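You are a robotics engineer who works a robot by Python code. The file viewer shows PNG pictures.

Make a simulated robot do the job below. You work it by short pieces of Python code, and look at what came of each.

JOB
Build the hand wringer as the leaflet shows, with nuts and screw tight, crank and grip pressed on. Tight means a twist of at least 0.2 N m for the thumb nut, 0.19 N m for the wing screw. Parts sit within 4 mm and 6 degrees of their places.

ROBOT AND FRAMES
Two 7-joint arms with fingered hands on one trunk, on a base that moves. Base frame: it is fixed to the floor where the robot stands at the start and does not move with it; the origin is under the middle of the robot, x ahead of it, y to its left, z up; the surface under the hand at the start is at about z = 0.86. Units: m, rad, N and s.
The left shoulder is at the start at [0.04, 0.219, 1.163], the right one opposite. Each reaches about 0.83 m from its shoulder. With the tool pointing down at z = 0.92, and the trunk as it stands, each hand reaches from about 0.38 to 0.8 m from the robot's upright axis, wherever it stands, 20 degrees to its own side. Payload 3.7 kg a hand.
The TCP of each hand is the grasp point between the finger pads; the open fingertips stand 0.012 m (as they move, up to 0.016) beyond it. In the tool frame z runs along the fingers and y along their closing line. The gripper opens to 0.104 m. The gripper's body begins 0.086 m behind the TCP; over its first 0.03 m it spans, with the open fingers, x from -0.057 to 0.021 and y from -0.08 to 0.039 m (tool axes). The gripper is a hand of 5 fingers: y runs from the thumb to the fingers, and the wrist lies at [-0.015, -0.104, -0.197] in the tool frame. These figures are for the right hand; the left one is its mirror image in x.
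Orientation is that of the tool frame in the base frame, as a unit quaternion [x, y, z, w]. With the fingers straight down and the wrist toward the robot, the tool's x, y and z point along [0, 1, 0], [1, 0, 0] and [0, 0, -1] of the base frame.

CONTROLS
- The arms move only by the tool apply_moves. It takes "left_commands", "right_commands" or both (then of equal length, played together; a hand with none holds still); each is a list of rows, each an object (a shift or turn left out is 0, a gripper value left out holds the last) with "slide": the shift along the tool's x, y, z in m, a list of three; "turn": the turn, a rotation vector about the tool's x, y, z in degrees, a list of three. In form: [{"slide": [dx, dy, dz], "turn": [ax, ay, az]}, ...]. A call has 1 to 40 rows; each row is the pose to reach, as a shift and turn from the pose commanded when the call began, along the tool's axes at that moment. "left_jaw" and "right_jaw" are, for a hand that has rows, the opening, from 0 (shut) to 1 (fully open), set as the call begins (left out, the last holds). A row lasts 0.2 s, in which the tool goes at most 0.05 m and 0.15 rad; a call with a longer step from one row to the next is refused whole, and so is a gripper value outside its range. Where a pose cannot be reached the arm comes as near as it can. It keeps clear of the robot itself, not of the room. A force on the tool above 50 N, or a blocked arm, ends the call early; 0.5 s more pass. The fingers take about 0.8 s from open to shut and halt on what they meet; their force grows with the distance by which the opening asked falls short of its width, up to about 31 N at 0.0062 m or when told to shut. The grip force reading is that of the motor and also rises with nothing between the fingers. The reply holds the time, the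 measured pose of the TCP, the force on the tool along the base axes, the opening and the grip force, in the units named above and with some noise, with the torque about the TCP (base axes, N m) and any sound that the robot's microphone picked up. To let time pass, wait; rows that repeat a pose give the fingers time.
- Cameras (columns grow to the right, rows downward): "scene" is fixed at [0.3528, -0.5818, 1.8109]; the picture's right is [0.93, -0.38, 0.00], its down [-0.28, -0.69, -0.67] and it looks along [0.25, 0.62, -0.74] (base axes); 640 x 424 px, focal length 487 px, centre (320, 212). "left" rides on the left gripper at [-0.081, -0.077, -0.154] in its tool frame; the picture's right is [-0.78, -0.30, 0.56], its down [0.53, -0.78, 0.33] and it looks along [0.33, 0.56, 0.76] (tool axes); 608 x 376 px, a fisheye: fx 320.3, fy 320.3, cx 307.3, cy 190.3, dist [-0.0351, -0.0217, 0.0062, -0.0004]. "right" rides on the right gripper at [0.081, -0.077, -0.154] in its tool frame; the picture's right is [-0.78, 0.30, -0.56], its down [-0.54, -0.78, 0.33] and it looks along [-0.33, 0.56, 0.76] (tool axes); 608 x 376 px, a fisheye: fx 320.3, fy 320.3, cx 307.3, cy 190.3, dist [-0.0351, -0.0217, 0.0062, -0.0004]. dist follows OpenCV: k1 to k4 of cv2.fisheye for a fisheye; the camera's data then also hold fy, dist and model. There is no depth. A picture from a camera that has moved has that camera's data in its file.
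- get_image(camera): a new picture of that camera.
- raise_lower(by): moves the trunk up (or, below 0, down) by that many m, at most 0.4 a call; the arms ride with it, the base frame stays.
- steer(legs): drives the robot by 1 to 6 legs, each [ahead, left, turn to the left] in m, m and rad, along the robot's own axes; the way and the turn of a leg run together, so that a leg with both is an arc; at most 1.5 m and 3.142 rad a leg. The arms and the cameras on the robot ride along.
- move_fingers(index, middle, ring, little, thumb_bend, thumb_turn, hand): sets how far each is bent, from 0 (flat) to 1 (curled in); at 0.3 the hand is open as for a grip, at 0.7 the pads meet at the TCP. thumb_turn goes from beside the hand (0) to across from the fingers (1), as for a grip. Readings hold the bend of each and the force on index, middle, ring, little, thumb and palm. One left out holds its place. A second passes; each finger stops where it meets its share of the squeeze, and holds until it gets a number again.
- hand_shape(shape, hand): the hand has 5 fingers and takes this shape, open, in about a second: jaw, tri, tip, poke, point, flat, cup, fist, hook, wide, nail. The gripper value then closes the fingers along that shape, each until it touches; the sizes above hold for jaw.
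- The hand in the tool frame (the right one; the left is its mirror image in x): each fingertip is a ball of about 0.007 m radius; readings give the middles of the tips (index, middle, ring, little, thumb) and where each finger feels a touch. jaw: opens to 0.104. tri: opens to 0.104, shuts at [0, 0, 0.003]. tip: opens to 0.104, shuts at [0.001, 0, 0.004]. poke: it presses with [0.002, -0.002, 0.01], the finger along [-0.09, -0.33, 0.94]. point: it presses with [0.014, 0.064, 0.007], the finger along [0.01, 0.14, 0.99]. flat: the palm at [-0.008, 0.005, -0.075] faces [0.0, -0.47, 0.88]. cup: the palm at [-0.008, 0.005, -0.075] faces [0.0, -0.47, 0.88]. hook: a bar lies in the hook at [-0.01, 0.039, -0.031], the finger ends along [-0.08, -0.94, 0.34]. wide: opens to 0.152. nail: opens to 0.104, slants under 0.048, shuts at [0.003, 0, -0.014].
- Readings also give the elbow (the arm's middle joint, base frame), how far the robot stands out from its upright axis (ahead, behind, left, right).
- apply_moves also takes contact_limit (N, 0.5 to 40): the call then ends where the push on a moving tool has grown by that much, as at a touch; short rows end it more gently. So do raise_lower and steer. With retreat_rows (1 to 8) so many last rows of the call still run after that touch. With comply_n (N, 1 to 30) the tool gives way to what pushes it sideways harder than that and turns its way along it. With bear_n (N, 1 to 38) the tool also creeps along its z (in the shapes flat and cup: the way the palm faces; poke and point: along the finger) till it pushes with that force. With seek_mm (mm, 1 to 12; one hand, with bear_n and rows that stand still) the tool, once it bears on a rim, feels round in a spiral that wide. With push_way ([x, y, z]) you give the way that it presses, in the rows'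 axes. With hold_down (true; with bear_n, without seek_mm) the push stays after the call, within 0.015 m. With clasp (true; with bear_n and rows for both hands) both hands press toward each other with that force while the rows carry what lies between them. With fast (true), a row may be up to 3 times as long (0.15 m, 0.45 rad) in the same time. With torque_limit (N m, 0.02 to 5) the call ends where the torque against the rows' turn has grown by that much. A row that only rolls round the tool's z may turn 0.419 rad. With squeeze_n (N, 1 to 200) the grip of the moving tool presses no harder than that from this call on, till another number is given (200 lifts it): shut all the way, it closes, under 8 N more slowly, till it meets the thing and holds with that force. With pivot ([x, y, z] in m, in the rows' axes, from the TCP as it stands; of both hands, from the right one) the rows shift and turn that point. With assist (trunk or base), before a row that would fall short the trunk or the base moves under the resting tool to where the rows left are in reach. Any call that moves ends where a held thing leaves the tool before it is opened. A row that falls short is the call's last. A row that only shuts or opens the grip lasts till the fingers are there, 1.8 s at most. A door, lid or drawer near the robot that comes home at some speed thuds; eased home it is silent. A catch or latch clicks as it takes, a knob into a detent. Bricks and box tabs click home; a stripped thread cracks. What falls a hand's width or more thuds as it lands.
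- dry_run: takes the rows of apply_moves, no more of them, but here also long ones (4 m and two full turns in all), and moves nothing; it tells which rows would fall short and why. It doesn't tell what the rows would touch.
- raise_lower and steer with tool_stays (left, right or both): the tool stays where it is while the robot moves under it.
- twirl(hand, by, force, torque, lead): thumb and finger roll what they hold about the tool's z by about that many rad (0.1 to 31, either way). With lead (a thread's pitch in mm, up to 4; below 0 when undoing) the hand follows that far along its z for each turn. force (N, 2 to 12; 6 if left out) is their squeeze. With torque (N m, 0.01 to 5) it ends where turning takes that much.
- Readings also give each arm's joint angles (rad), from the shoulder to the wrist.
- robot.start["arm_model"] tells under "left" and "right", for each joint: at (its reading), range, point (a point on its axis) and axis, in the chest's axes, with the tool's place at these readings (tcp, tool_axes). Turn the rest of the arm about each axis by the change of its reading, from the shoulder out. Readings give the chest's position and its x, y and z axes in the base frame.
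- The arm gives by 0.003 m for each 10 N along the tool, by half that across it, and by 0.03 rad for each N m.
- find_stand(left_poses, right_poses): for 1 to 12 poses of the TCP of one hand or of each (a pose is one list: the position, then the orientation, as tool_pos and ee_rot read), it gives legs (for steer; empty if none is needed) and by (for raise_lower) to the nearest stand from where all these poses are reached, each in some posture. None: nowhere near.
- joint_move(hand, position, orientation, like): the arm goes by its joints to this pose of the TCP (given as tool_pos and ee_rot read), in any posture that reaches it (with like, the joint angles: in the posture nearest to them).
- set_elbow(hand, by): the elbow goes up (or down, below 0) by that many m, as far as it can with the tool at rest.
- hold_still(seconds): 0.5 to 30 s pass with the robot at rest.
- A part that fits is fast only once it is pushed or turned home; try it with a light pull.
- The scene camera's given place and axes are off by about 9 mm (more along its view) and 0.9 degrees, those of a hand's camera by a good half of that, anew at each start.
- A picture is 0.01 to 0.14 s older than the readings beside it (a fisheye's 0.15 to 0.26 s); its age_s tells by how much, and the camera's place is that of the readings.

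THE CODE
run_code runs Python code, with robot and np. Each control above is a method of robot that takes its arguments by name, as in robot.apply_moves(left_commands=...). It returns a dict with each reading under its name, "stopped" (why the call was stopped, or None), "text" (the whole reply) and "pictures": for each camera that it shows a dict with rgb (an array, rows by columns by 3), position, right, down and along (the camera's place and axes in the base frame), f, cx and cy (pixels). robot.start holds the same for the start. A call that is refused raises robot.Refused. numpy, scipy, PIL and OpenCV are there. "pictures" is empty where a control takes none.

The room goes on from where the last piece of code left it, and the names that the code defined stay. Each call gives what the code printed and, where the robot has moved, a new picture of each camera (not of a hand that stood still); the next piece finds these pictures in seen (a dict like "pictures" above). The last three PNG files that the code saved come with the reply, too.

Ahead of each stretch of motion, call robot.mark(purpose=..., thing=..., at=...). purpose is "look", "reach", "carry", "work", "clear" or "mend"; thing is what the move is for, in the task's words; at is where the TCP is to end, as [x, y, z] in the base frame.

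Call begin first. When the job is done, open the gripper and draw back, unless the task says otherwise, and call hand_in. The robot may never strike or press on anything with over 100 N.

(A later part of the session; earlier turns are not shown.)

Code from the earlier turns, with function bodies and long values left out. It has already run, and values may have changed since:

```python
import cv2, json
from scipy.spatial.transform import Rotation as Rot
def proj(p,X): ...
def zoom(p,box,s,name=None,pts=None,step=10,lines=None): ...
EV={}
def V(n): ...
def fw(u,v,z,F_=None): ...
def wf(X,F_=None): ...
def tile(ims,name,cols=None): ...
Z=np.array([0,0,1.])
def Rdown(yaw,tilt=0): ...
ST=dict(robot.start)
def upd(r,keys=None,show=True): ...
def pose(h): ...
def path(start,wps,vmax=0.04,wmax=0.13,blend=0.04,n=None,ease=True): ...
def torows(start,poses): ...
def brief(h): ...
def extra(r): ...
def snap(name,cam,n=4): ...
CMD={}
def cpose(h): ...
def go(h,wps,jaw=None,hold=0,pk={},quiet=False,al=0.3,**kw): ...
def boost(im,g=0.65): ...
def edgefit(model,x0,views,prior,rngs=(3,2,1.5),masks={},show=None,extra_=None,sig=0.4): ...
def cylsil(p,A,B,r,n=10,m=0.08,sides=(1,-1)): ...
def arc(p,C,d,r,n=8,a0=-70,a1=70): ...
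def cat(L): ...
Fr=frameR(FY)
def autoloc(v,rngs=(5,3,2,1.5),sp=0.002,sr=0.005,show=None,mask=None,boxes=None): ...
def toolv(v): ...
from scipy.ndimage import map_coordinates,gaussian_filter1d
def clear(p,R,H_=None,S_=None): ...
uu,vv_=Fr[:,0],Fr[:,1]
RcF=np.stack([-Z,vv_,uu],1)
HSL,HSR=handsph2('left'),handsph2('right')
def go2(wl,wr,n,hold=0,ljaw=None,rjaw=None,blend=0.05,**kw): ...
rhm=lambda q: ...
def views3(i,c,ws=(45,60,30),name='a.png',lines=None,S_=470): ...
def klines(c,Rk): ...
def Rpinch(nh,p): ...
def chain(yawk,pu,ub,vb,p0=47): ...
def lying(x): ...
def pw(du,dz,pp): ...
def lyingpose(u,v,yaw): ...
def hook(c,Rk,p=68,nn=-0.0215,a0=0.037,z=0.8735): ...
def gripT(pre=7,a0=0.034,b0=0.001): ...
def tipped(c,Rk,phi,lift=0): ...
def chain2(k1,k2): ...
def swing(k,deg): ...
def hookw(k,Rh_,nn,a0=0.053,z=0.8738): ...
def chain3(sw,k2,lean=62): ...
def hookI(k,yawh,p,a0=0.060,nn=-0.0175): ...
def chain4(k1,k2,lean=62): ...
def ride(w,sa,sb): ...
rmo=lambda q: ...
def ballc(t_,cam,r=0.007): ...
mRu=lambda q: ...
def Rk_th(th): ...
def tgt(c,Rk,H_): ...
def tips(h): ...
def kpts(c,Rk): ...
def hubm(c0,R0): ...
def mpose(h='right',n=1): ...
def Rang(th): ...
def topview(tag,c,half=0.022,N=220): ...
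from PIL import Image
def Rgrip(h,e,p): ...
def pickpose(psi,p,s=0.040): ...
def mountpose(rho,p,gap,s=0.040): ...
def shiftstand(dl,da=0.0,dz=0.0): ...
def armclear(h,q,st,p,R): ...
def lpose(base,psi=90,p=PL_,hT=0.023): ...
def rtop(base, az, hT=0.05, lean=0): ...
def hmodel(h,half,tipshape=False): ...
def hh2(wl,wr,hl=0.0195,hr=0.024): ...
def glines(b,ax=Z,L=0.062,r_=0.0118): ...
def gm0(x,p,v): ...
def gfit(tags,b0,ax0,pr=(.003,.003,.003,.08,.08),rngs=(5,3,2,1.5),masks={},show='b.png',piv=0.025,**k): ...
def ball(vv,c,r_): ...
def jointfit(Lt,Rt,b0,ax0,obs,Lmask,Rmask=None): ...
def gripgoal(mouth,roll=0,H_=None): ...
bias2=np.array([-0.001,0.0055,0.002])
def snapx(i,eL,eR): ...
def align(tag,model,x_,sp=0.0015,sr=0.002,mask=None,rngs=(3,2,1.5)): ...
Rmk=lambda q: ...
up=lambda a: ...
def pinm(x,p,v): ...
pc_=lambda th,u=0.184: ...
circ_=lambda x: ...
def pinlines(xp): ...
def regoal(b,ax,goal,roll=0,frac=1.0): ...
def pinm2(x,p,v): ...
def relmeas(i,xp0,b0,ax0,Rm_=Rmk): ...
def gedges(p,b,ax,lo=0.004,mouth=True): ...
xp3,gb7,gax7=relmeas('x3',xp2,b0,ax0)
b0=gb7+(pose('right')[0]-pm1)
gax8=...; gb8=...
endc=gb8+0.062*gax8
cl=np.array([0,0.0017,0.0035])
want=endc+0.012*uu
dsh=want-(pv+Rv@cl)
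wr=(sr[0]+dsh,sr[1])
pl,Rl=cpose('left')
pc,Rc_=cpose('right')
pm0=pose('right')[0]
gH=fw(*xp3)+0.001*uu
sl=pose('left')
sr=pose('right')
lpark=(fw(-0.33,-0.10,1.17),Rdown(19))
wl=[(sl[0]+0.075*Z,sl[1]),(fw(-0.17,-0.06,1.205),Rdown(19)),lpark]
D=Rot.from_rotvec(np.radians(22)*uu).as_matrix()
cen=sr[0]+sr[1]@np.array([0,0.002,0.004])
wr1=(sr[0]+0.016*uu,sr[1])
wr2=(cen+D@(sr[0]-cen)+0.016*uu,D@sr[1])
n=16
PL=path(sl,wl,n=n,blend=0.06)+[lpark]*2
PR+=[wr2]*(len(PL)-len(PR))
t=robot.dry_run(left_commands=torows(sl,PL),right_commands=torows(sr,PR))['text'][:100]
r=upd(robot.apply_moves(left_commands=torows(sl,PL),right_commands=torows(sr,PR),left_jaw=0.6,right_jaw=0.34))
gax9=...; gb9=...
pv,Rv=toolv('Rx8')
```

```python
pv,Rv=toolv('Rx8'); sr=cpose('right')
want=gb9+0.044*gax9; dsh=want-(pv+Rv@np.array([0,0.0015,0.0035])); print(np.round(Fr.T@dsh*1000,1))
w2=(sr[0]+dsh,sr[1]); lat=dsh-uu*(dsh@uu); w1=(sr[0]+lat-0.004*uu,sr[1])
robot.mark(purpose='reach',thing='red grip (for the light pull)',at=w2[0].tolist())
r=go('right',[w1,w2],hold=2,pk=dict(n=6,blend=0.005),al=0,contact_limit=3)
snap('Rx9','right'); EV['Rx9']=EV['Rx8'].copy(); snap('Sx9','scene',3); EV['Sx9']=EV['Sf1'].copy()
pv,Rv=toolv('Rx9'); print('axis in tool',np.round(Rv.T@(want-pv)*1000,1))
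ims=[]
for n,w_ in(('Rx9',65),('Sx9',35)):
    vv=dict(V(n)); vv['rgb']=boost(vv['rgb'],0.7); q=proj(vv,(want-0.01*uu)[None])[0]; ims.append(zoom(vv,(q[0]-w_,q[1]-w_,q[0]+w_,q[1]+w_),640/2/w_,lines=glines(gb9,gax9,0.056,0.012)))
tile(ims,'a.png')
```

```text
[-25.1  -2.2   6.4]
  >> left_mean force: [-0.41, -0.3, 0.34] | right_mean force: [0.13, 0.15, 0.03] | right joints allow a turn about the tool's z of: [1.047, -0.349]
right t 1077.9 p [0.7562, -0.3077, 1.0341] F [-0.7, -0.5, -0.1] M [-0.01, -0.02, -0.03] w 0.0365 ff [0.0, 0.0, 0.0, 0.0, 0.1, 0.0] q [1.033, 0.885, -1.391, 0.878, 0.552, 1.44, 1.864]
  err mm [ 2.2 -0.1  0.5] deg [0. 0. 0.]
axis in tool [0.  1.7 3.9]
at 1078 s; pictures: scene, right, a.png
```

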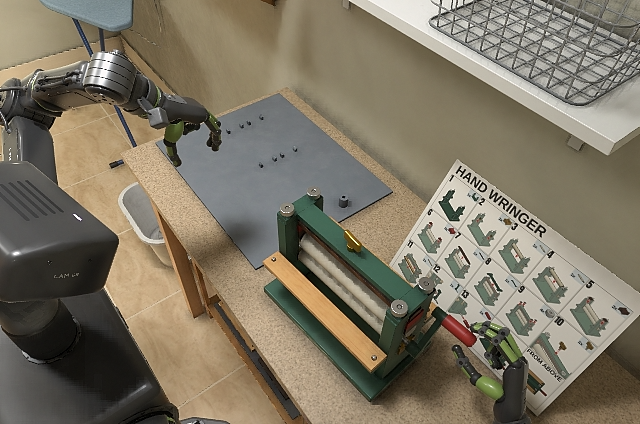

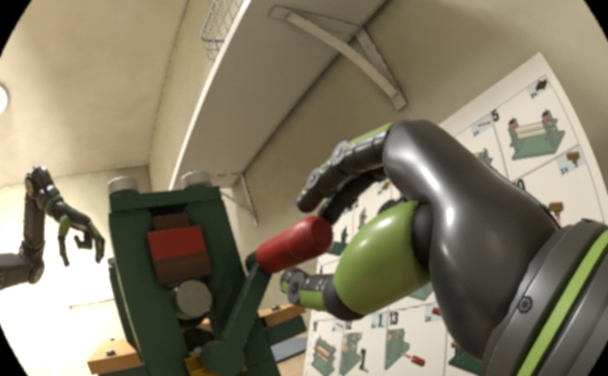

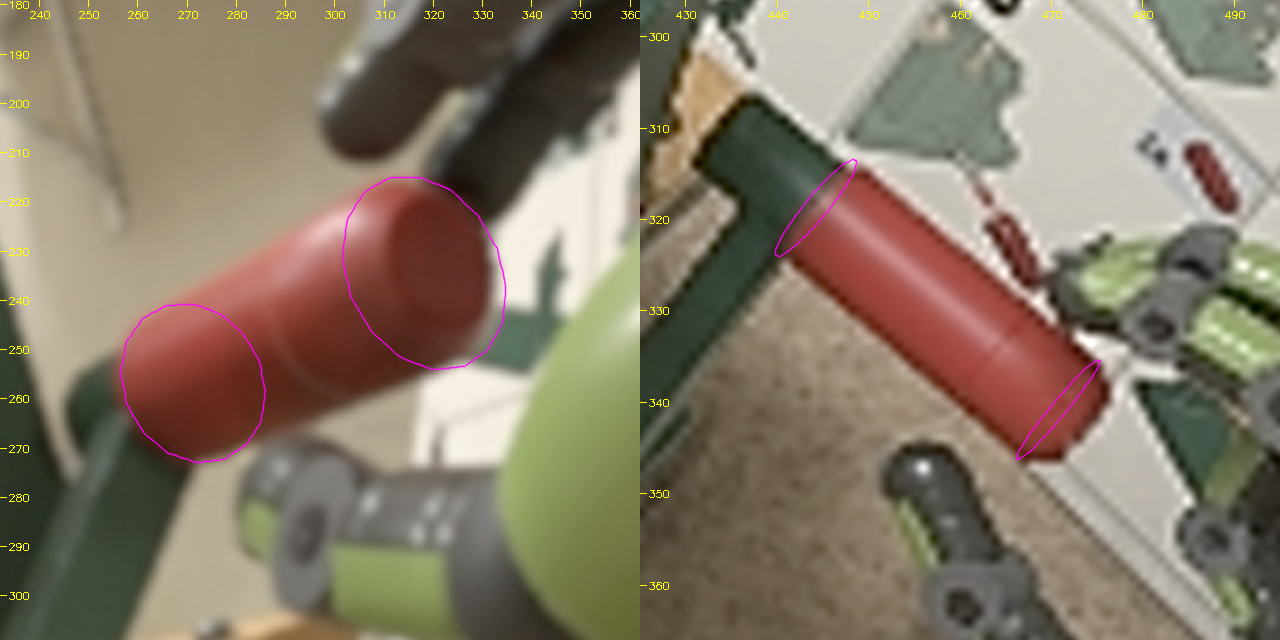

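```python
pc,Rc_=cpose('right')
robot.mark(purpose='work',thing='red grip and crank (light pull)',at=(pc+0.003*uu).tolist())
r=go('right',[(pc,Rc_)],jaw=0.0,hold=6,pk=dict(n=1),al=0,squeeze_n=7)
print(np.round(np.array(ST['right_fingertips'])[[0,1,4]]*1000,1).tolist())
pm0=pose('right')[0]
ok_=(not r['stopped']) and min(np.array(ST['right_finger forces'])[[0,1,4]])>0.7 and np.linalg.norm(ST['right_mean force'])<3
if ok_:
    r=go('right',[(pc+0.003*uu,Rc_)],hold=3,pk=dict(n=2),al=0)
    print('moved',np.round(Fr.T@(pose('right')[0]-pm0)*1000,1),'F',np.round(Fr.T@np.array(ST['right_mean force']),1)); print(np.round(np.array(ST['right_fingertips'])[[0,1,4]]*1000,1).tolist())
snap('Ry0','right'); EV['Ry0']=EV['Rx8'].copy(); snap('Sy0','scene',4); EV['Sy0']=EV['Sf1'].copy()
ims=[]
for n,w_ in(('Ry0',65),('Sx9',38),('Sy0',38)):
    vv=dict(V(n)); vv['rgb']=boost(vv['rgb'],0.7); q=proj(vv,(want-(0.01 if n[0]=='R' else 0.045)*uu-(0 if n[0]=='R' else 0.02)*(vv_+Z))[None])[0]; ims.append(zoom(vv,(q[0]-w_,q[1]-w_,q[0]+w_,q[1]+w_),640/2/w_,lines=glines(gb9,gax9,0.056,0.012)))
tile(ims,'a.png')
```

```text
>> left_mean force: [-0.13, 0.12, 0.09] | right_mean force: [1.09, 0.11, 1.35] | right_touch: [[0.0069, 0.0111, 0.0041], [-0.0064, 0.0113, 0.0047], -, -, [-0.0006, -0.011, 0.0033]] | right joints allow a turn about the tool's z of: [1.047, -0.349]
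right t 1080.6 p [0.7564, -0.3075, 1.0345] F [2.1, 0.0, 2.1] M [-0.01, 0.03, 0.0] w 0.0174 ff [4.0, 3.7, 0.0, 0.1, 5.1, 0.0] q [1.035, 0.885, -1.391, 0.878, 0.552, 1.44, 1.864]
  err mm [2.4 0.1 0.9] deg [-0.06 -0.   -0.15]
[[9.4, 15.6, 4.6], [-8.7, 15.8, 4.6], [-0.2, -16.9, 2.6]]
  >> left_mean force: [0.03, 0.31, 0.0] | right_mean force: [1.7, 3.19, 2.08] | right_touch: [[0.0068, 0.0103, 0.0043], [-0.0069, 0.0113, 0.0035], -, -, [0.0007, -0.011, 0.0022]] | right joints allow a turn about the tool's z of: [1.047, -0.349]
right t 1081.7 p [0.7561, -0.3082, 1.0345] F [2.5, 3.2, 2.5] M [-0.01, -0.01, 0.03] w 0.0174 ff [3.7, 3.9, 0.0, 0.0, 4.4, 0.0] q [1.033, 0.885, -1.391, 0.873, 0.55, 1.445, 1.868]
  err mm [1.1 2.2 0.9] deg [-0.09 -0.12 -0.06]
moved [ 0.6 -0.5  0. ] F [-2.5  2.6  2.1]
[[9.4, 15.6, 4.6], [-8.7, 15.8, 4.6], [-0.2, -16.9, 2.6]]
at 1082 s; pictures: scene, right, a.png
```

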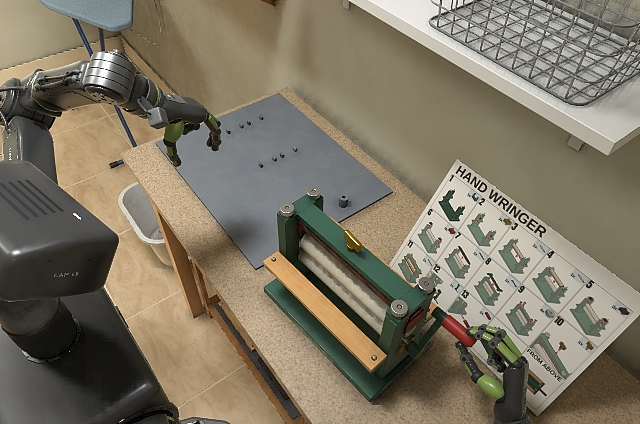

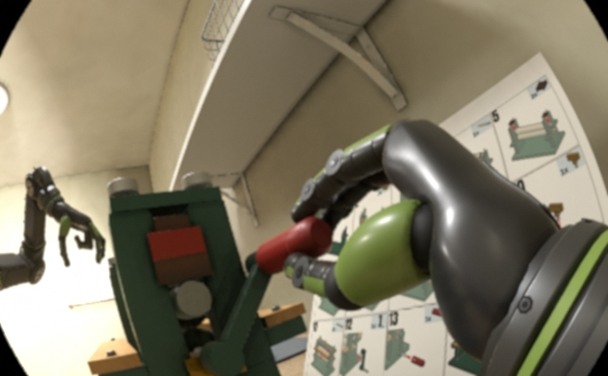

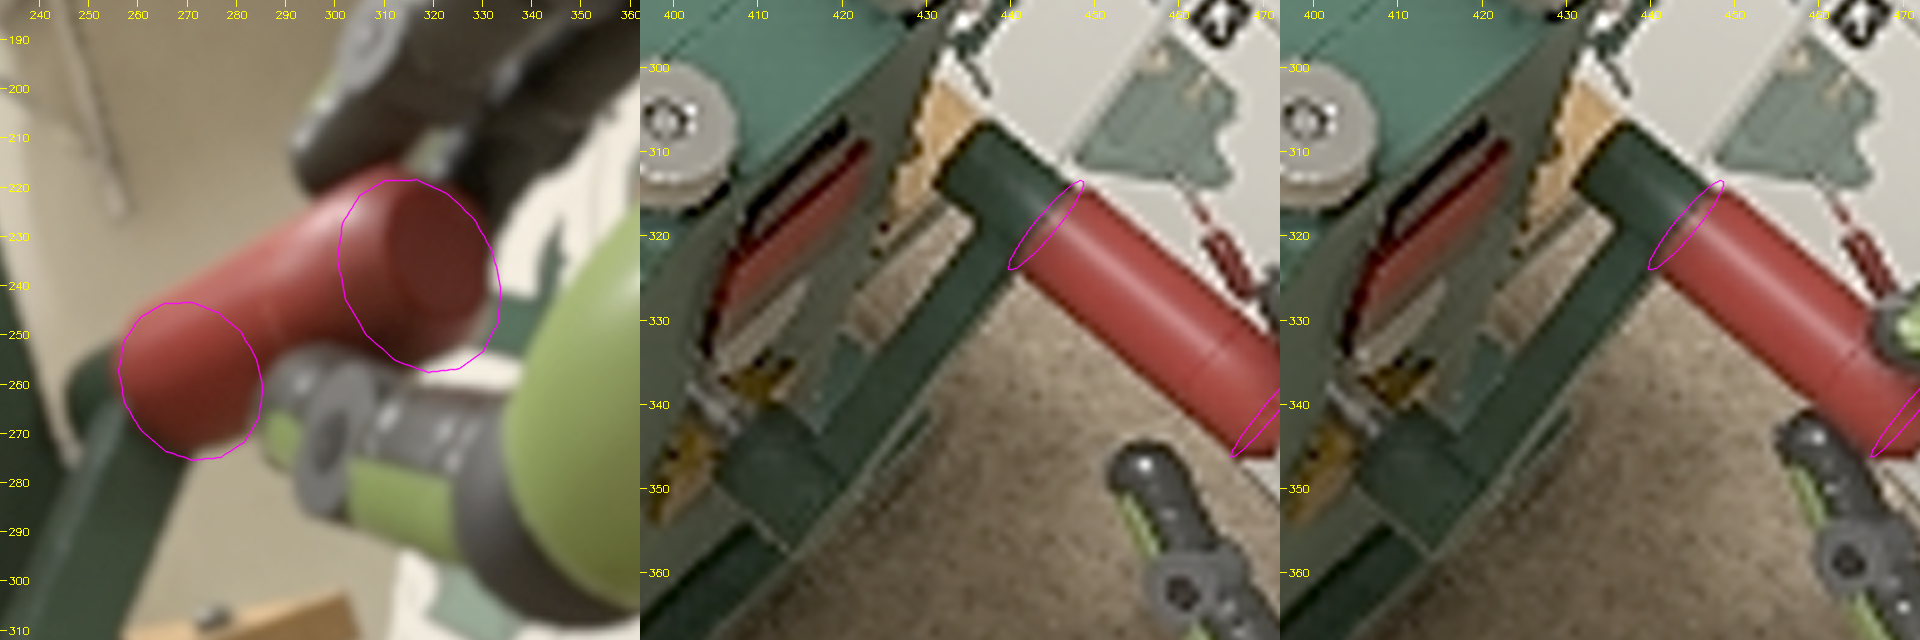

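```python
rad=(np.sin(np.radians(134.6))*vv_-np.cos(np.radians(134.6))*Z)
base_=(pc+0.0018*rad,Rc_)
r=go('right',[(base_[0]+0.0055*uu,Rc_)],hold=2,pk=dict(n=1),al=0); CMD['right']=(base_[0]+0.0055*uu,Rc_)
print('moved',np.round(Fr.T@(pose('right')[0]-pm0)*1000,1),'F',np.round(Fr.T@np.array(ST['right_mean force']),1)); print(np.round(np.array(ST['right_fingertips'])[[0,1,4]]*1000,1).tolist())
snap('Sy1','scene',4); EV['Sy1']=EV['Sf1'].copy()
A=V('Sx9')['rgb'].astype(float)[295:365,395:480]; B=V('Sy1')['rgb'].astype(float)[295:365,395:480]
up=lambda a:cv2.resize(np.clip(a,0,255).astype(np.uint8),None,fx=7,fy=7,interpolation=cv2.INTER_CUBIC)
Image.fromarray(np.hstack([up(A),up(B),up(128+2*(B*A.mean()/B.mean()-A))])).save('a.png')
cl=np.array([0,0.0015,0.0035]); G0=base_[0]+Rc_@cl; C0=G0-0.08*rad
def arcpose(th,droll,pitch,off=0.0):
    t=np.radians(th); R=Rot.from_rotvec(np.radians(droll)*uu).as_matrix()@Rc_
    if pitch:
        R=Rot.from_rotvec(np.radians(pitch)*(-vv_)).as_matrix()@R
    return C0+0.08*(np.sin(t)*vv_-np.cos(t)*Z)-R@(cl+[0,off,0]),R
print('roll now',np.degrees(np.arctan2(Rc_[2,1],Rc_[:,1]@vv_)), 'pitch check z',np.round(Fr.T@arcpose(0,-49,30)[1][:,2],2))
ths=np.linspace(134.6,78,12); S1=[arcpose(t,t-134.6,0) for t in ths]
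for w_ in S1[::3]+[S1[-1]]:
    A=w_[0]+HSR[:,:3]@w_[1].T; print(np.round(wf(w_[0]),3),'low %.0f'%((A[:,2]-HSR[:,3]).min()*1000-862),'far v %.0f'%((np.array([wf(a)[1] for a in A])+HSR[:,3]).max()*1000))
print(robot.dry_run(right_commands=torows(cpose('right'),S1))['text'][:200])
```

```text
>> left_mean force: [0.68, 0.57, 0.02] | right_mean force: [-1.47, 4.77, -0.05] | right_touch: [[0.0067, 0.0097, 0.0038], [-0.0058, 0.0114, 0.0035], -, -, [-0.0003, -0.0111, 0.0035]] | right joints allow a turn about the tool's z of: [1.047, -0.349]
right t 1082.4 p [0.7561, -0.3089, 1.0346] F [-1.4, 4.5, 0.6] M [0.01, -0.01, -0.01] w 0.0168 ff [3.1, 3.0, 0.0, 0.0, 5.3, 0.0] q [1.038, 0.878, -1.393, 0.857, 0.546, 1.452, 1.876]
  err mm [-0.9  3.5 -0.3] deg [-0.2  -0.22  0.08]
moved [ 1.2 -0.7  0.1] F [-5.   0.2 -0. ]
[[9.4, 15.6, 4.6], [-7.8, 15.6, 4.1], [-0.2, -16.9, 2.6]]
roll now 49.18101603583653 pitch check z [-0.87  0.07 -0.48]
[0.234 0.057 1.035] low 28 far v 118
[0.234 0.07  1.018] low 31 far v 124
[0.234 0.077 0.998] low 37 far v 127
[0.234 0.079 0.978] low 46 far v 128
[0.234 0.078 0.964] low 40 far v 127
every row is in reach
right fingertips at the last pose, as now bent (base frame): [[0.79, -0.292, 0.971], [0.788, -0.292, 0.954], [0.785, -0.364, 0.939], [0.784, -0.369, 0.927], [0.759, -0.301, 0.966
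at 1082 s; pictures: scene, a.png
```

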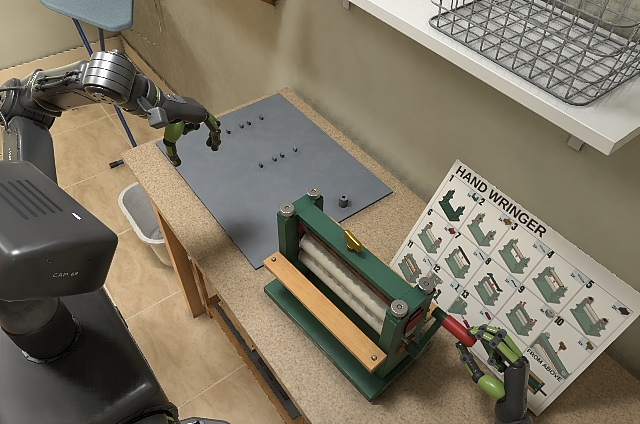

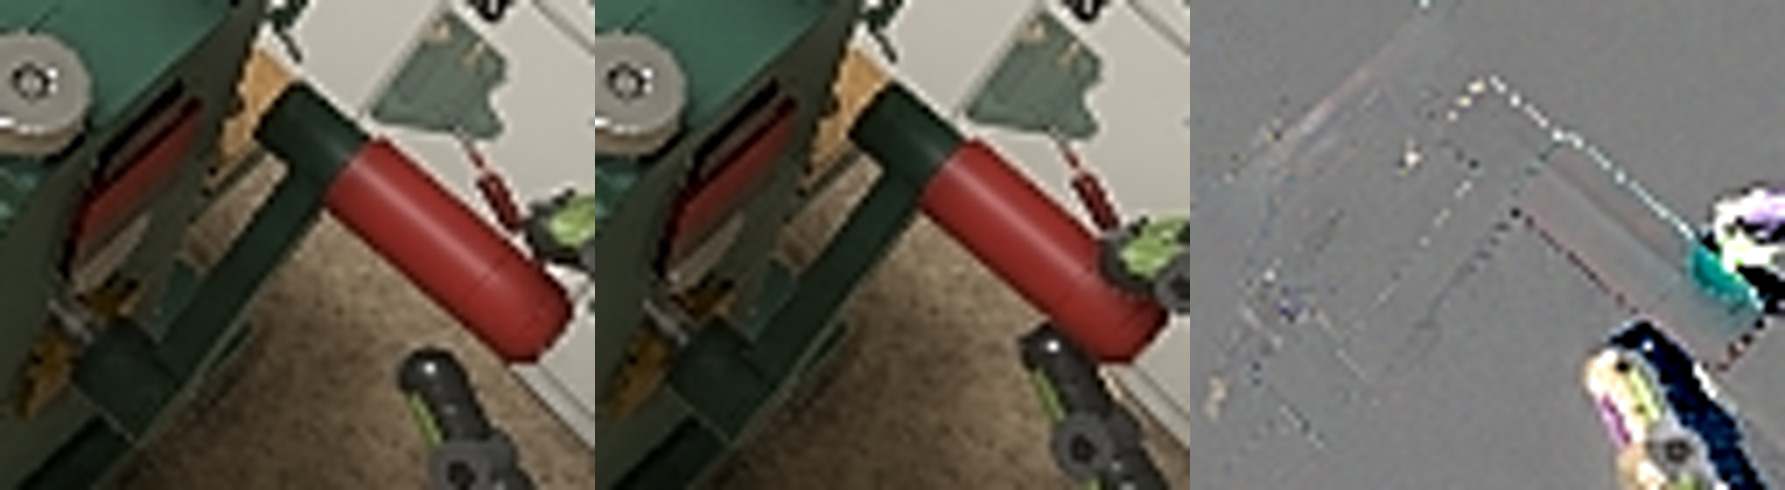

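```python
robot.mark(purpose='work',thing='crank (turn it to hang down, as in the leaflet)',at=S1[-1][0].tolist())
ps=S1+[S1[-1]]*2
r=upd(robot.apply_moves(right_commands=torows(cpose('right'),ps),contact_limit=9)); extra(r); CMD['right']=pose('right') if r['stopped'] else S1[-1]; brief('right')
print('F',np.round(Fr.T@np.array(ST['right_contact_force']),1),'err',np.round(Fr.T@(pose('right')[0]-S1[-1][0])*1000,1)); print(np.round(np.array(ST['right_fingertips'])[[0,1,4]]*1000,1).tolist())
snap('Ry2','right'); EV['Ry2']=EV['Rx1'].copy(); autoloc('Ry2',rngs=(4,3,2,1.5),mask=rhm,sp=0.004,sr=0.004); snap('Sy2','scene',4); EV['Sy2']=EV['Sf1'].copy()
ck0=fw(0.183,-0.0015,0.9805)
def asm(th): return klines(ck0,Rang(th))+glines(ck0+0.08*Rang(th)[:,0],uu,0.056,0.012)
ims=[]
for n,w_ in(('Ry2',100),('Sy2',50)):
    vv=dict(V(n)); vv['rgb']=boost(vv['rgb'],0.7); q=proj(vv,(ck0+0.05*Rang(78)[:,0]+0.015*uu)[None])[0]; ims.append(zoom(vv,(q[0]-w_,q[1]-w_,q[0]+w_,q[1]+w_),700/2/w_,lines=asm(78)))
tile(ims,'a.png')
```

```text
>> left_mean force: [-0.07, 0.14, -0.17] | right_mean force: [2.63, 0.2, 1.41] | right_touch: [[0.0069, 0.0126, 0.0039], [-0.0046, 0.0118, 0.0025], -, -, [0.0019, -0.0096, 0.003]] | right joints allow a turn about the tool's z of: [0.349, -0.873]
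right t 1086.3 p [0.777, -0.3007, 0.9657] F [1.6, 0.6, 2.4] M [0.01, 0.02, -0.04] w 0.0187 ff [5.6, 3.4, 0.0, 0.0, 4.8, 0.0] q [1.23, 1.058, -1.737, 1.161, 0.389, 0.88, 2.656]
F [-0.   1.7  2.4] err [0.9 2.  2.1]
[[9.0, 16.3, 4.3], [-7.9, 15.6, 2.9], [1.7, -15.9, 1.1]]
Ry2 n 41 EV mm [-2.3  0.4  1.3] deg [ 0.   -0.32  0.03] med px 0.18
at 1086 s; pictures: scene, right, a.png
```

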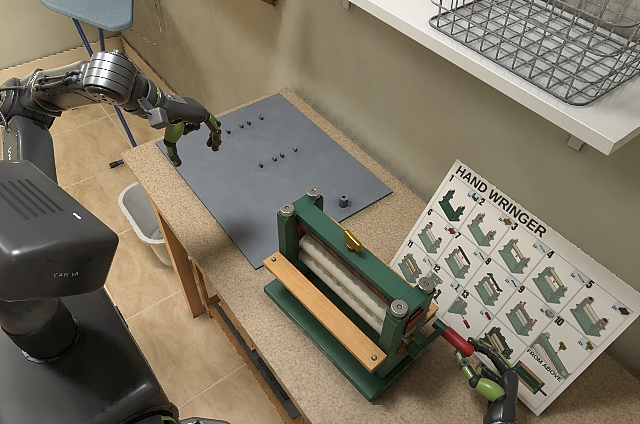

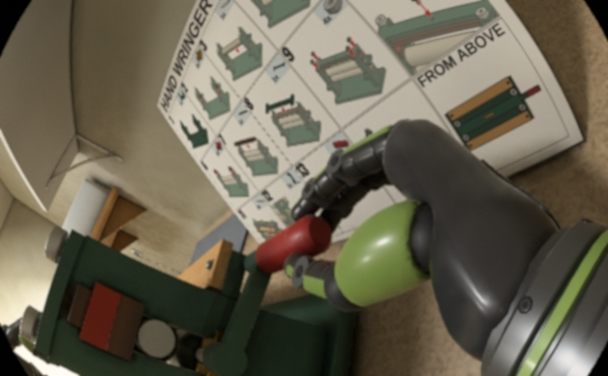

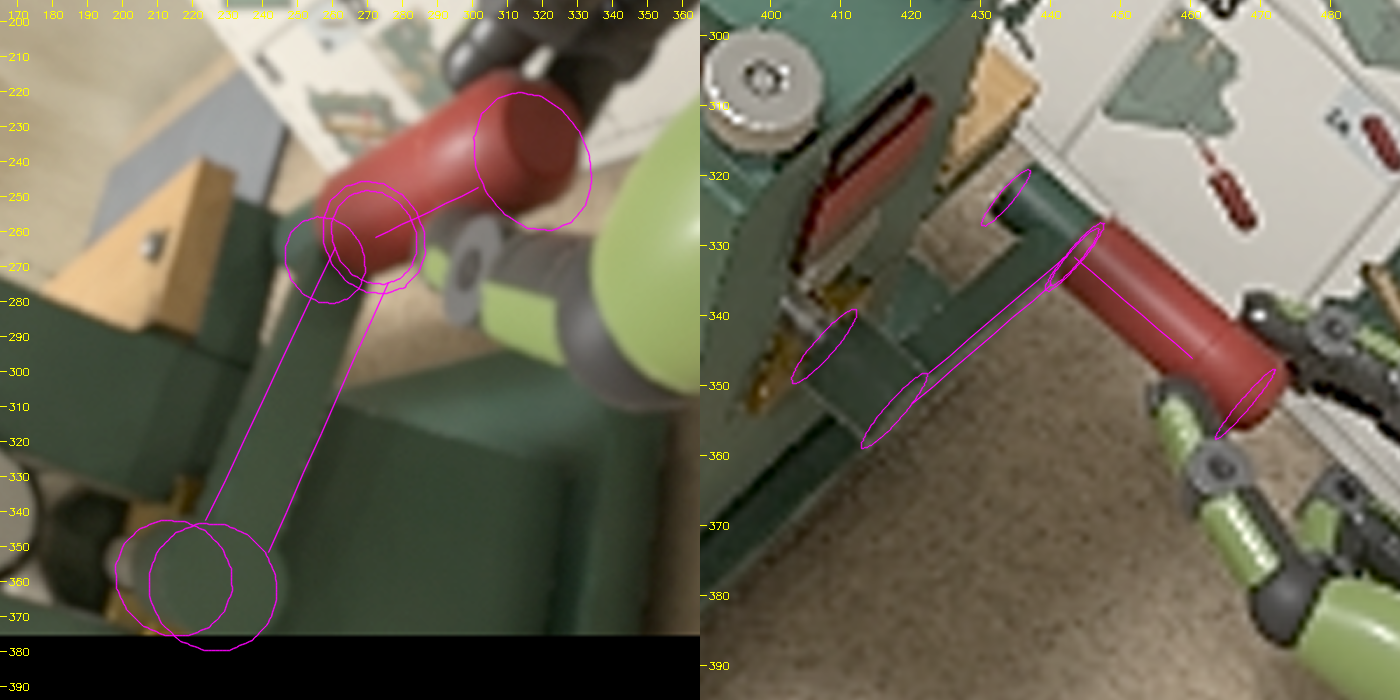

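```python
C0=C0+0.0012*vv_
def ap2(th,roll,pitch,off): return arcpose(th,roll-49.2,pitch,off)
sr=cpose('right'); a0_=ap2(80,42,18,0.0)
S2=[sr]+path(sr,[a0_],n=8)
for t in np.linspace(80,4,17)[1:]:
    S2.append(ap2(t,min(42,0.6*t),18+17*(80-t)/76,min(0.0065,0.0065*(80-t)/8)))
S2+=[S2[-1]]*2
for w_ in S2[::3]+[S2[-1]]:
    A=w_[0]+bias2*0.5+HSR[:,:3]@w_[1].T; print(np.round(wf(w_[0]),3),'low %.0f'%((A[:,2]-HSR[:,3]).min()*1000-862),'far v %.0f'%((np.array([wf(a)[1] for a in A])+HSR[:,3]).max()*1000),clear(w_[0]+bias2*0.5,w_[1],S_=HSR)[:26])
t_=robot.dry_run(right_commands=torows(sr,S2))['text'][:200]; print(len(S2),t_)
```

```text
[0.234 0.078 0.964] low 41 far v 127 hand [(57.3, 'shaft', 14),
[0.234 0.078 0.965] low 40 far v 130 hand [(60.3, 'shaft', 14),
[0.234 0.079 0.966] low 32 far v 136 hand [(64.4, 'bdF', 0), (6
[0.235 0.076 0.957] low 26 far v 134 hand [(63.1, 'bdF', 0), (6
[0.235 0.066 0.938] low 25 far v 122 hand [(64.3, 'brkR', 0), (
[0.235 0.053 0.923] low 34 far v 105 hand [(67.0, 'postR', 0), 
[0.234 0.038 0.912] low 32 far v 87 hand [(63.9, 'postR', 0), 
[0.234 0.019 0.904] low 25 far v 69 hand [(60.7, 'base', 0), (
[ 0.233 -0.     0.902] low 23 far v 49 hand [(58.7, 'base', 0), (
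[ 0.233 -0.     0.902] low 23 far v 49 hand [(58.7, 'base', 0), (
27 every row is in reach
right fingertips at the last pose, as now bent (base frame): [[0.714, -0.312, 0.908], [0.718, -0.321, 0.894], [0.717, -0.391, 0.916], [0.72, -0.401, 0.909], [0.686, -0.327, 0.9]]
at 1086 s; pictures: scene
```

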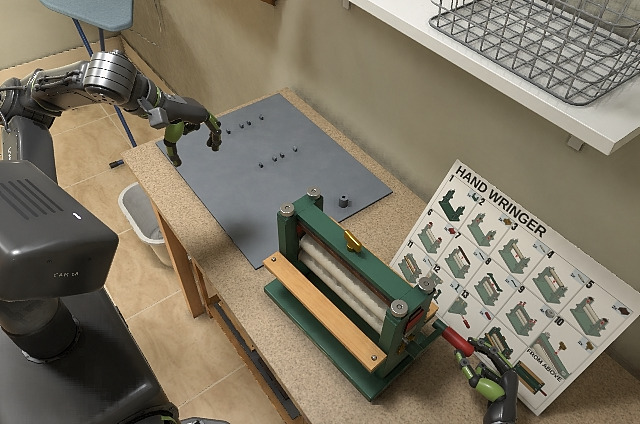

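```python
robot.mark(purpose='work',thing='crank (turn it to hang down, as in the leaflet)',at=S2[-1][0].tolist())
r=upd(robot.apply_moves(right_commands=torows(sr,S2),right_jaw=0.32,contact_limit=9)); extra(r); CMD['right']=pose('right') if r['stopped'] else S2[-1]; brief('right')
print('F',np.round(Fr.T@np.array(ST['right_contact_force']),1),'err',np.round(Fr.T@(pose('right')[0]-S2[-1][0])*1000,1)); print(np.round(np.array(ST['right_fingertips'])[[0,1,4]]*1000,1).tolist())
snap('Ry3','right'); EV['Ry3']=EV['Rx1'].copy(); autoloc('Ry3',rngs=(4,3,2,1.5),mask=rhm,sp=0.004,sr=0.004); snap('Sy3','scene',6); EV['Sy3']=EV['Sf1'].copy()
ims=[]
for n,w_ in(('Ry3',100),('Sy3',42)):
    vv=dict(V(n)); vv['rgb']=boost(vv['rgb'],0.7); q=proj(vv,(ck0+0.05*Rang(4)[:,0]+0.015*uu)[None])[0]; ims.append(zoom(vv,(q[0]-w_,q[1]-w_,q[0]+w_,q[1]+w_),750/2/w_,lines=asm(4)))
tile(ims,'a.png')
```

```text
>> left_mean force: [0.15, -0.07, 0.29] | right_mean force: [1.19, 0.71, -0.67] | right_touch: [-, [-0.0068, 0.0172, 0.0028], -, -, -] | right joints allow a turn about the tool's z of: [0.349, -1.571]
right t 1093.9 p [0.7032, -0.3243, 0.901] F [0.1, 0.4, -0.3] M [-0.01, -0.02, -0.03] w 0.0338 ff [0.1, 1.2, 0.1, 0.0, 0.1, 0.0] q [1.314, 1.318, -1.81, 1.599, -0.049, 0.482, 2.429]
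F [-0.3  0.2 -0.3] err [-0.   2.5 -0.6]
[[9.5, 22.4, 3.9], [-9.5, 23.0, 4.6], [0.1, -24.2, 2.5]]
Ry3 n 50 EV mm [-1.5  3.2  2.5] deg [-0.07 -0.08  0.07] med px 0.12
at 1094 s; pictures: scene, right, a.png
```

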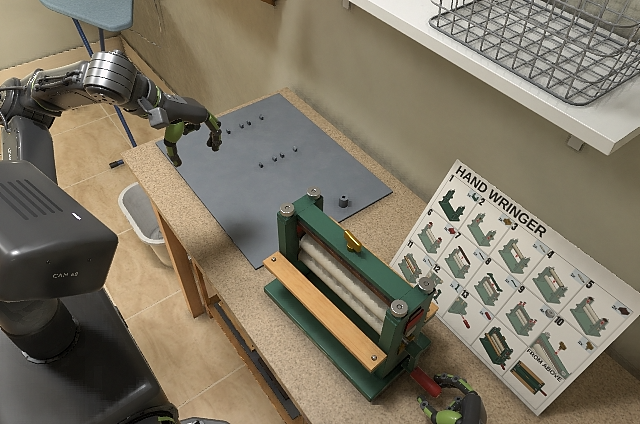

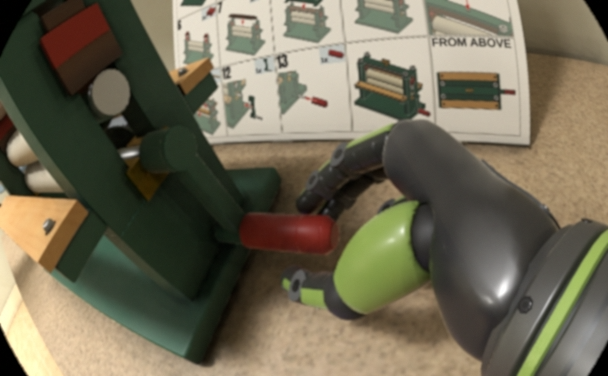

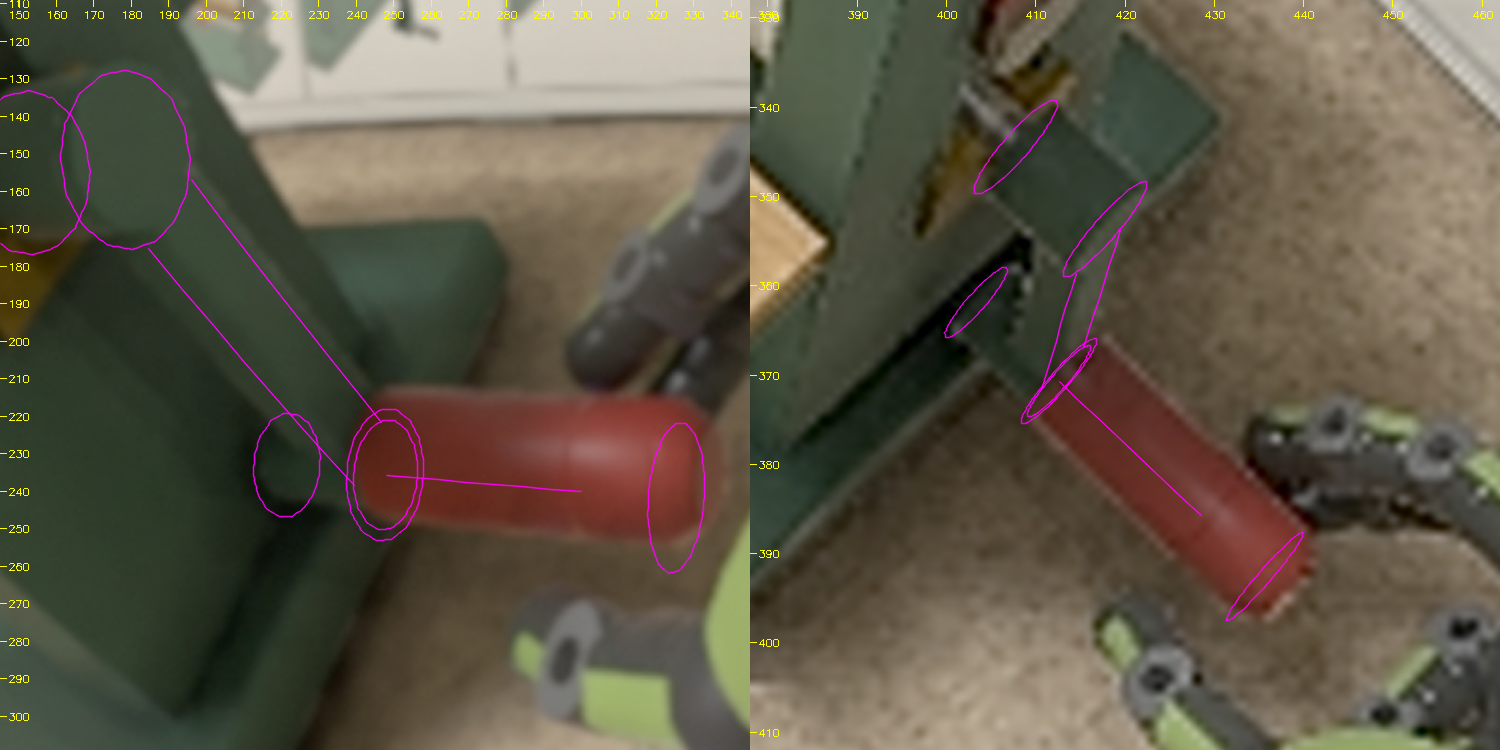

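```python
def crank_angle(i,v0):
    out=[]
    b,ax=gfit(['R'+i,'S'+i],fw(0.183,v0,0.9008),uu,pr=(.002,.004,.002,.02,.02),rngs=(6,3,2,1.5),masks={'R'+i:lambda q:q[:,0]>0},show='b.png',lo=0.006)
    print('grip mouth',wf(b),'ax',np.round(Fr.T@ax,3))
    h=edgefit(hubm(ck0,RcF),np.zeros(7),['R'+i,'S'+i],[.002,.002,.002,.01,.01,.0007,.001],rngs=(3,2,1.5)); hc=ck0+h[:3]; print('hub',wf(hc))
    d=Fr.T@(b-hc); print('angle',np.degrees(np.arctan2(d[1],-d[2])),'len',np.hypot(d[1],d[2])); return b,ax,hc
bq,axq,hc=crank_angle('y3',0.0065)
```

```text
n {'Ry3': 35, 'Sy3': 25} med res px 0.21
grip mouth [0.1843 0.0066 0.9041] ax [ 0.998 -0.036  0.044]
n {'Ry3': 38, 'Sy3': 26} med res px 0.19
hub [ 0.185  -0.0005  0.982 ]
angle 5.212512450662171 len 0.07823458073540883
at 1094 s; pictures: b.png
```

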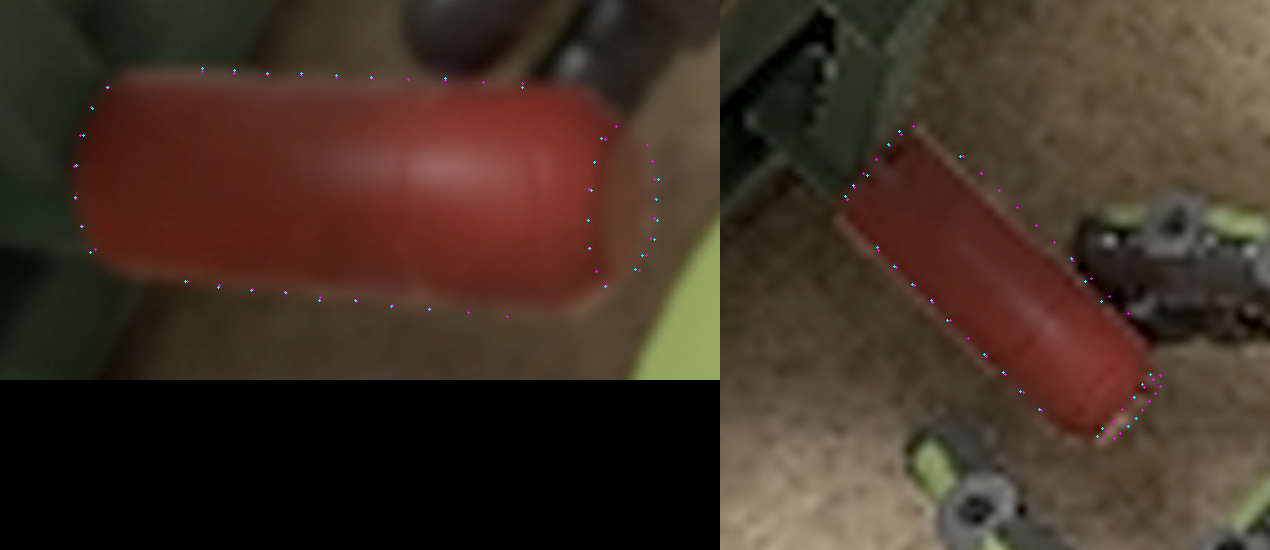

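```python
def ang_view(tag,th0,show=None):
    def m(x,p,v):
        c=ck0+x[1]*uu+x[2]*vv_; Rk=Rang(x[0]); B=c+0.08*Rk[:,0]
        E=cylsil(p,c-0.002*uu,c-0.0215*uu,0.012+x[3],8)+cylsil(p,B+0.004*uu,B+0.05*uu,0.012+x[3],10)+cylsil(p,B-0.003*uu,B-0.02*uu,0.0098+x[3],4)
        E.append(arc(p,B+0.0003*uu,uu,0.0115,5,-40,40)); E.append(arc(p,c-0.0233*uu,uu,0.0117,5,-50,50))
        return cat(E)
    x=edgefit(m,[th0,0.0005,0,-0.0003],[tag],[3,.002,.002,.0007],rngs=(3,2,1.5) if tag[0]=='R' else(1.5,1.5),show=show); print(tag,'angle %.1f'%x[0],np.round(x[1:]*1000,1)); return x
xa=ang_view('Sy3',4.5,'a.png'); xb=ang_view('Ry3',6,'b.png')
```

```text
n {'Sy3': 33} med res px 0.13
Sy3 angle 4.7 [ 1.  -0.7 -0.2]
n {'Ry3': 45} med res px 0.22
Ry3 angle 5.4 [-1.4  2.6  0.4]
at 1094 s; pictures: a.png, b.png
```

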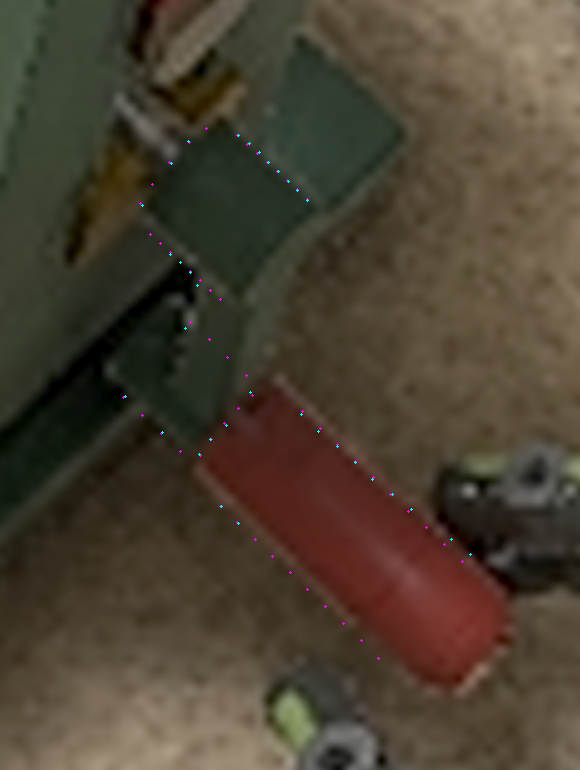

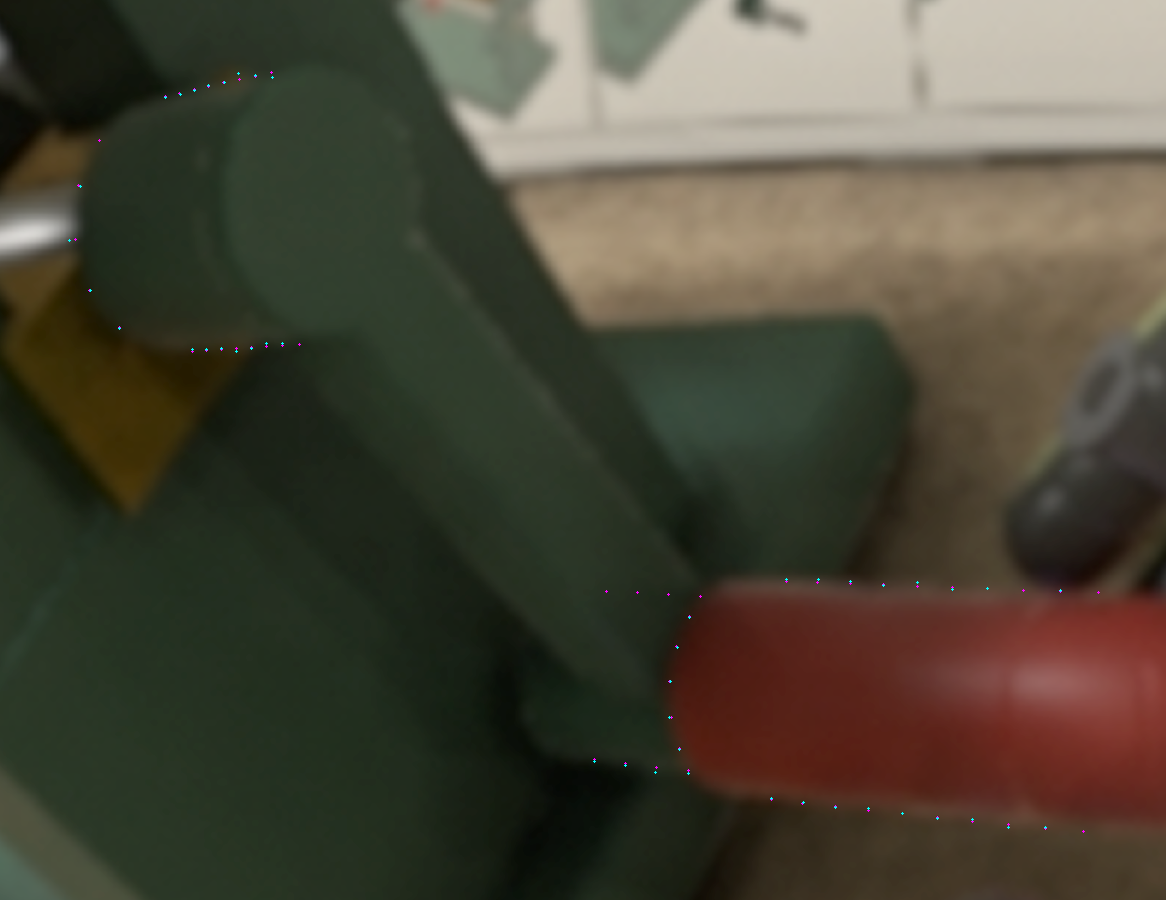

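```python
pc,Rc2=cpose('right'); w=(pc-0.0070*vv_,Rc2)
robot.mark(purpose='work',thing='crank (turn it to hang down, as in the leaflet)',at=w[0].tolist())
r=go('right',[w],hold=3,pk=dict(n=3),al=0)
snap('Ry4','right'); EV['Ry4']=EV['Ry3'].copy(); autoloc('Ry4',rngs=(3,2,1.5),mask=rhm,sp=0.004,sr=0.004); snap('Sy4','scene',6); EV['Sy4']=EV['Sf1'].copy()
xa=ang_view('Sy4',0.3,'a.png'); xb=ang_view('Ry4',1.5,None)
```

```text
>> left_mean force: [-0.03, 0.12, 0.03] | right_mean force: [1.64, 1.32, -1.61] | right_touch: [-, [-0.0068, 0.0195, 0.0015], -, -, -] | right joints allow a turn about the tool's z of: [0.175, -1.745]
right t 1095.2 p [0.6964, -0.3263, 0.9018] F [1.0, -0.4, -1.4] M [0.02, 0.03, 0.03] w 0.0341 ff [0.0, 1.7, 0.0, 0.0, 0.1, 0.0] q [1.309, 1.34, -1.808, 1.627, -0.049, 0.475, 2.423]
  err mm [2.2 1.1 0.2] deg [0.08 0.09 0.17]
Ry4 n 59 EV mm [-1.   3.2  5.9] deg [-0.58 -0.08  0.05] med px 0.19
n {'Sy4': 43} med res px 0.33
Sy4 angle 1.1 [ 1.2 -0.5 -0.5]
n {'Ry4': 29} med res px 0.25
Ry4 angle 3.0 [-0.9 -0.6  0.5]
at 1095 s; pictures: scene, right, a.png
```

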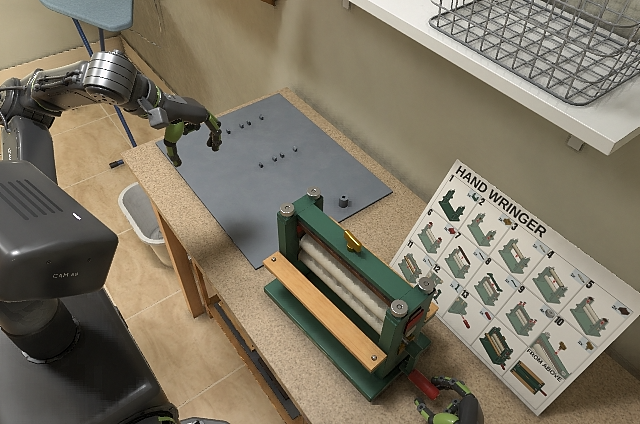

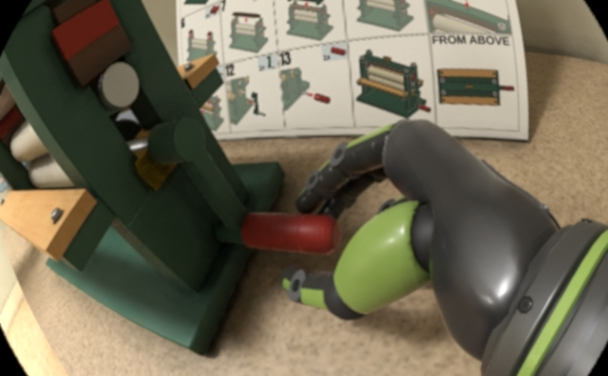

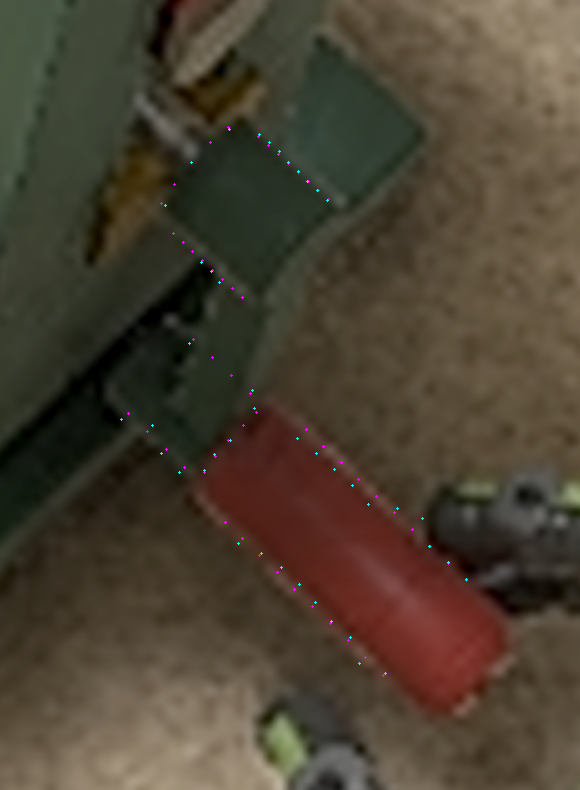

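```python
def redoff(tag,th):
    vv=V(tag); img=vv['rgb'].astype(float); red=img[...,0]-1.25*img[...,1]
    B=ck0+0.08*Rang(th)[:,0]; out=[]
    for s in np.linspace(0.006,0.030,7):
        P=B+s*uu; q=proj(vv,P[None])[0]; t=proj(vv,(P+1e-3*uu)[None])[0]-q; t/=np.linalg.norm(t); n=np.array([-t[1],t[0]]); k=(proj(vv,(P+1e-3*vv_)[None])[0]-q)@n
        ss=np.linspace(-18,18,145); pr=map_coordinates(red,[q[1]+n[1]*ss*k,q[0]+n[0]*ss*k],order=1); bg=np.median(np.r_[pr[:8],pr[-8:]]); w_=np.clip((pr-bg)/(0.5*(np.median(pr[50:95])-bg)),0,1); out.append((w_*ss).sum()/w_.sum())
    return np.mean(out),np.std(out)
for tag,th in(('Sy3',4.7),('Sy4',0.5),('Ry3',6.5),('Ry4',2)):
    o,s=redoff(tag,th); print(tag,'grip v %.1f +- %.1f'%(wf(ck0+0.08*Rang(th)[:,0])[1]*1000+o,s))
EV['Ry4']=EV['Ry3'].copy(); autoloc('Ry4',rngs=(2,1.5),mask=rhm,sp=0.002,sr=0.003); xb=ang_view('Ry4',1,'b.png'); o,s=redoff('Ry4',1); print(wf(ck0+0.08*Rang(1)[:,0])[1]*1000+o)
```

```text
Sy3 grip v 5.5 +- 0.1
Sy4 grip v -0.6 +- 0.3
Ry3 grip v 8.1 +- 0.2
Ry4 grip v 1.5 +- 0.3
Ry4 n 59 EV mm [-0.9  3.2  5.8] deg [-0.56 -0.07  0.06] med px 0.21
n {'Ry4': 23} med res px 0.15
Ry4 angle 2.3 [-0.6 -0.5 -0.2]
1.4991378393234895
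at 1095 s; pictures: b.png
```

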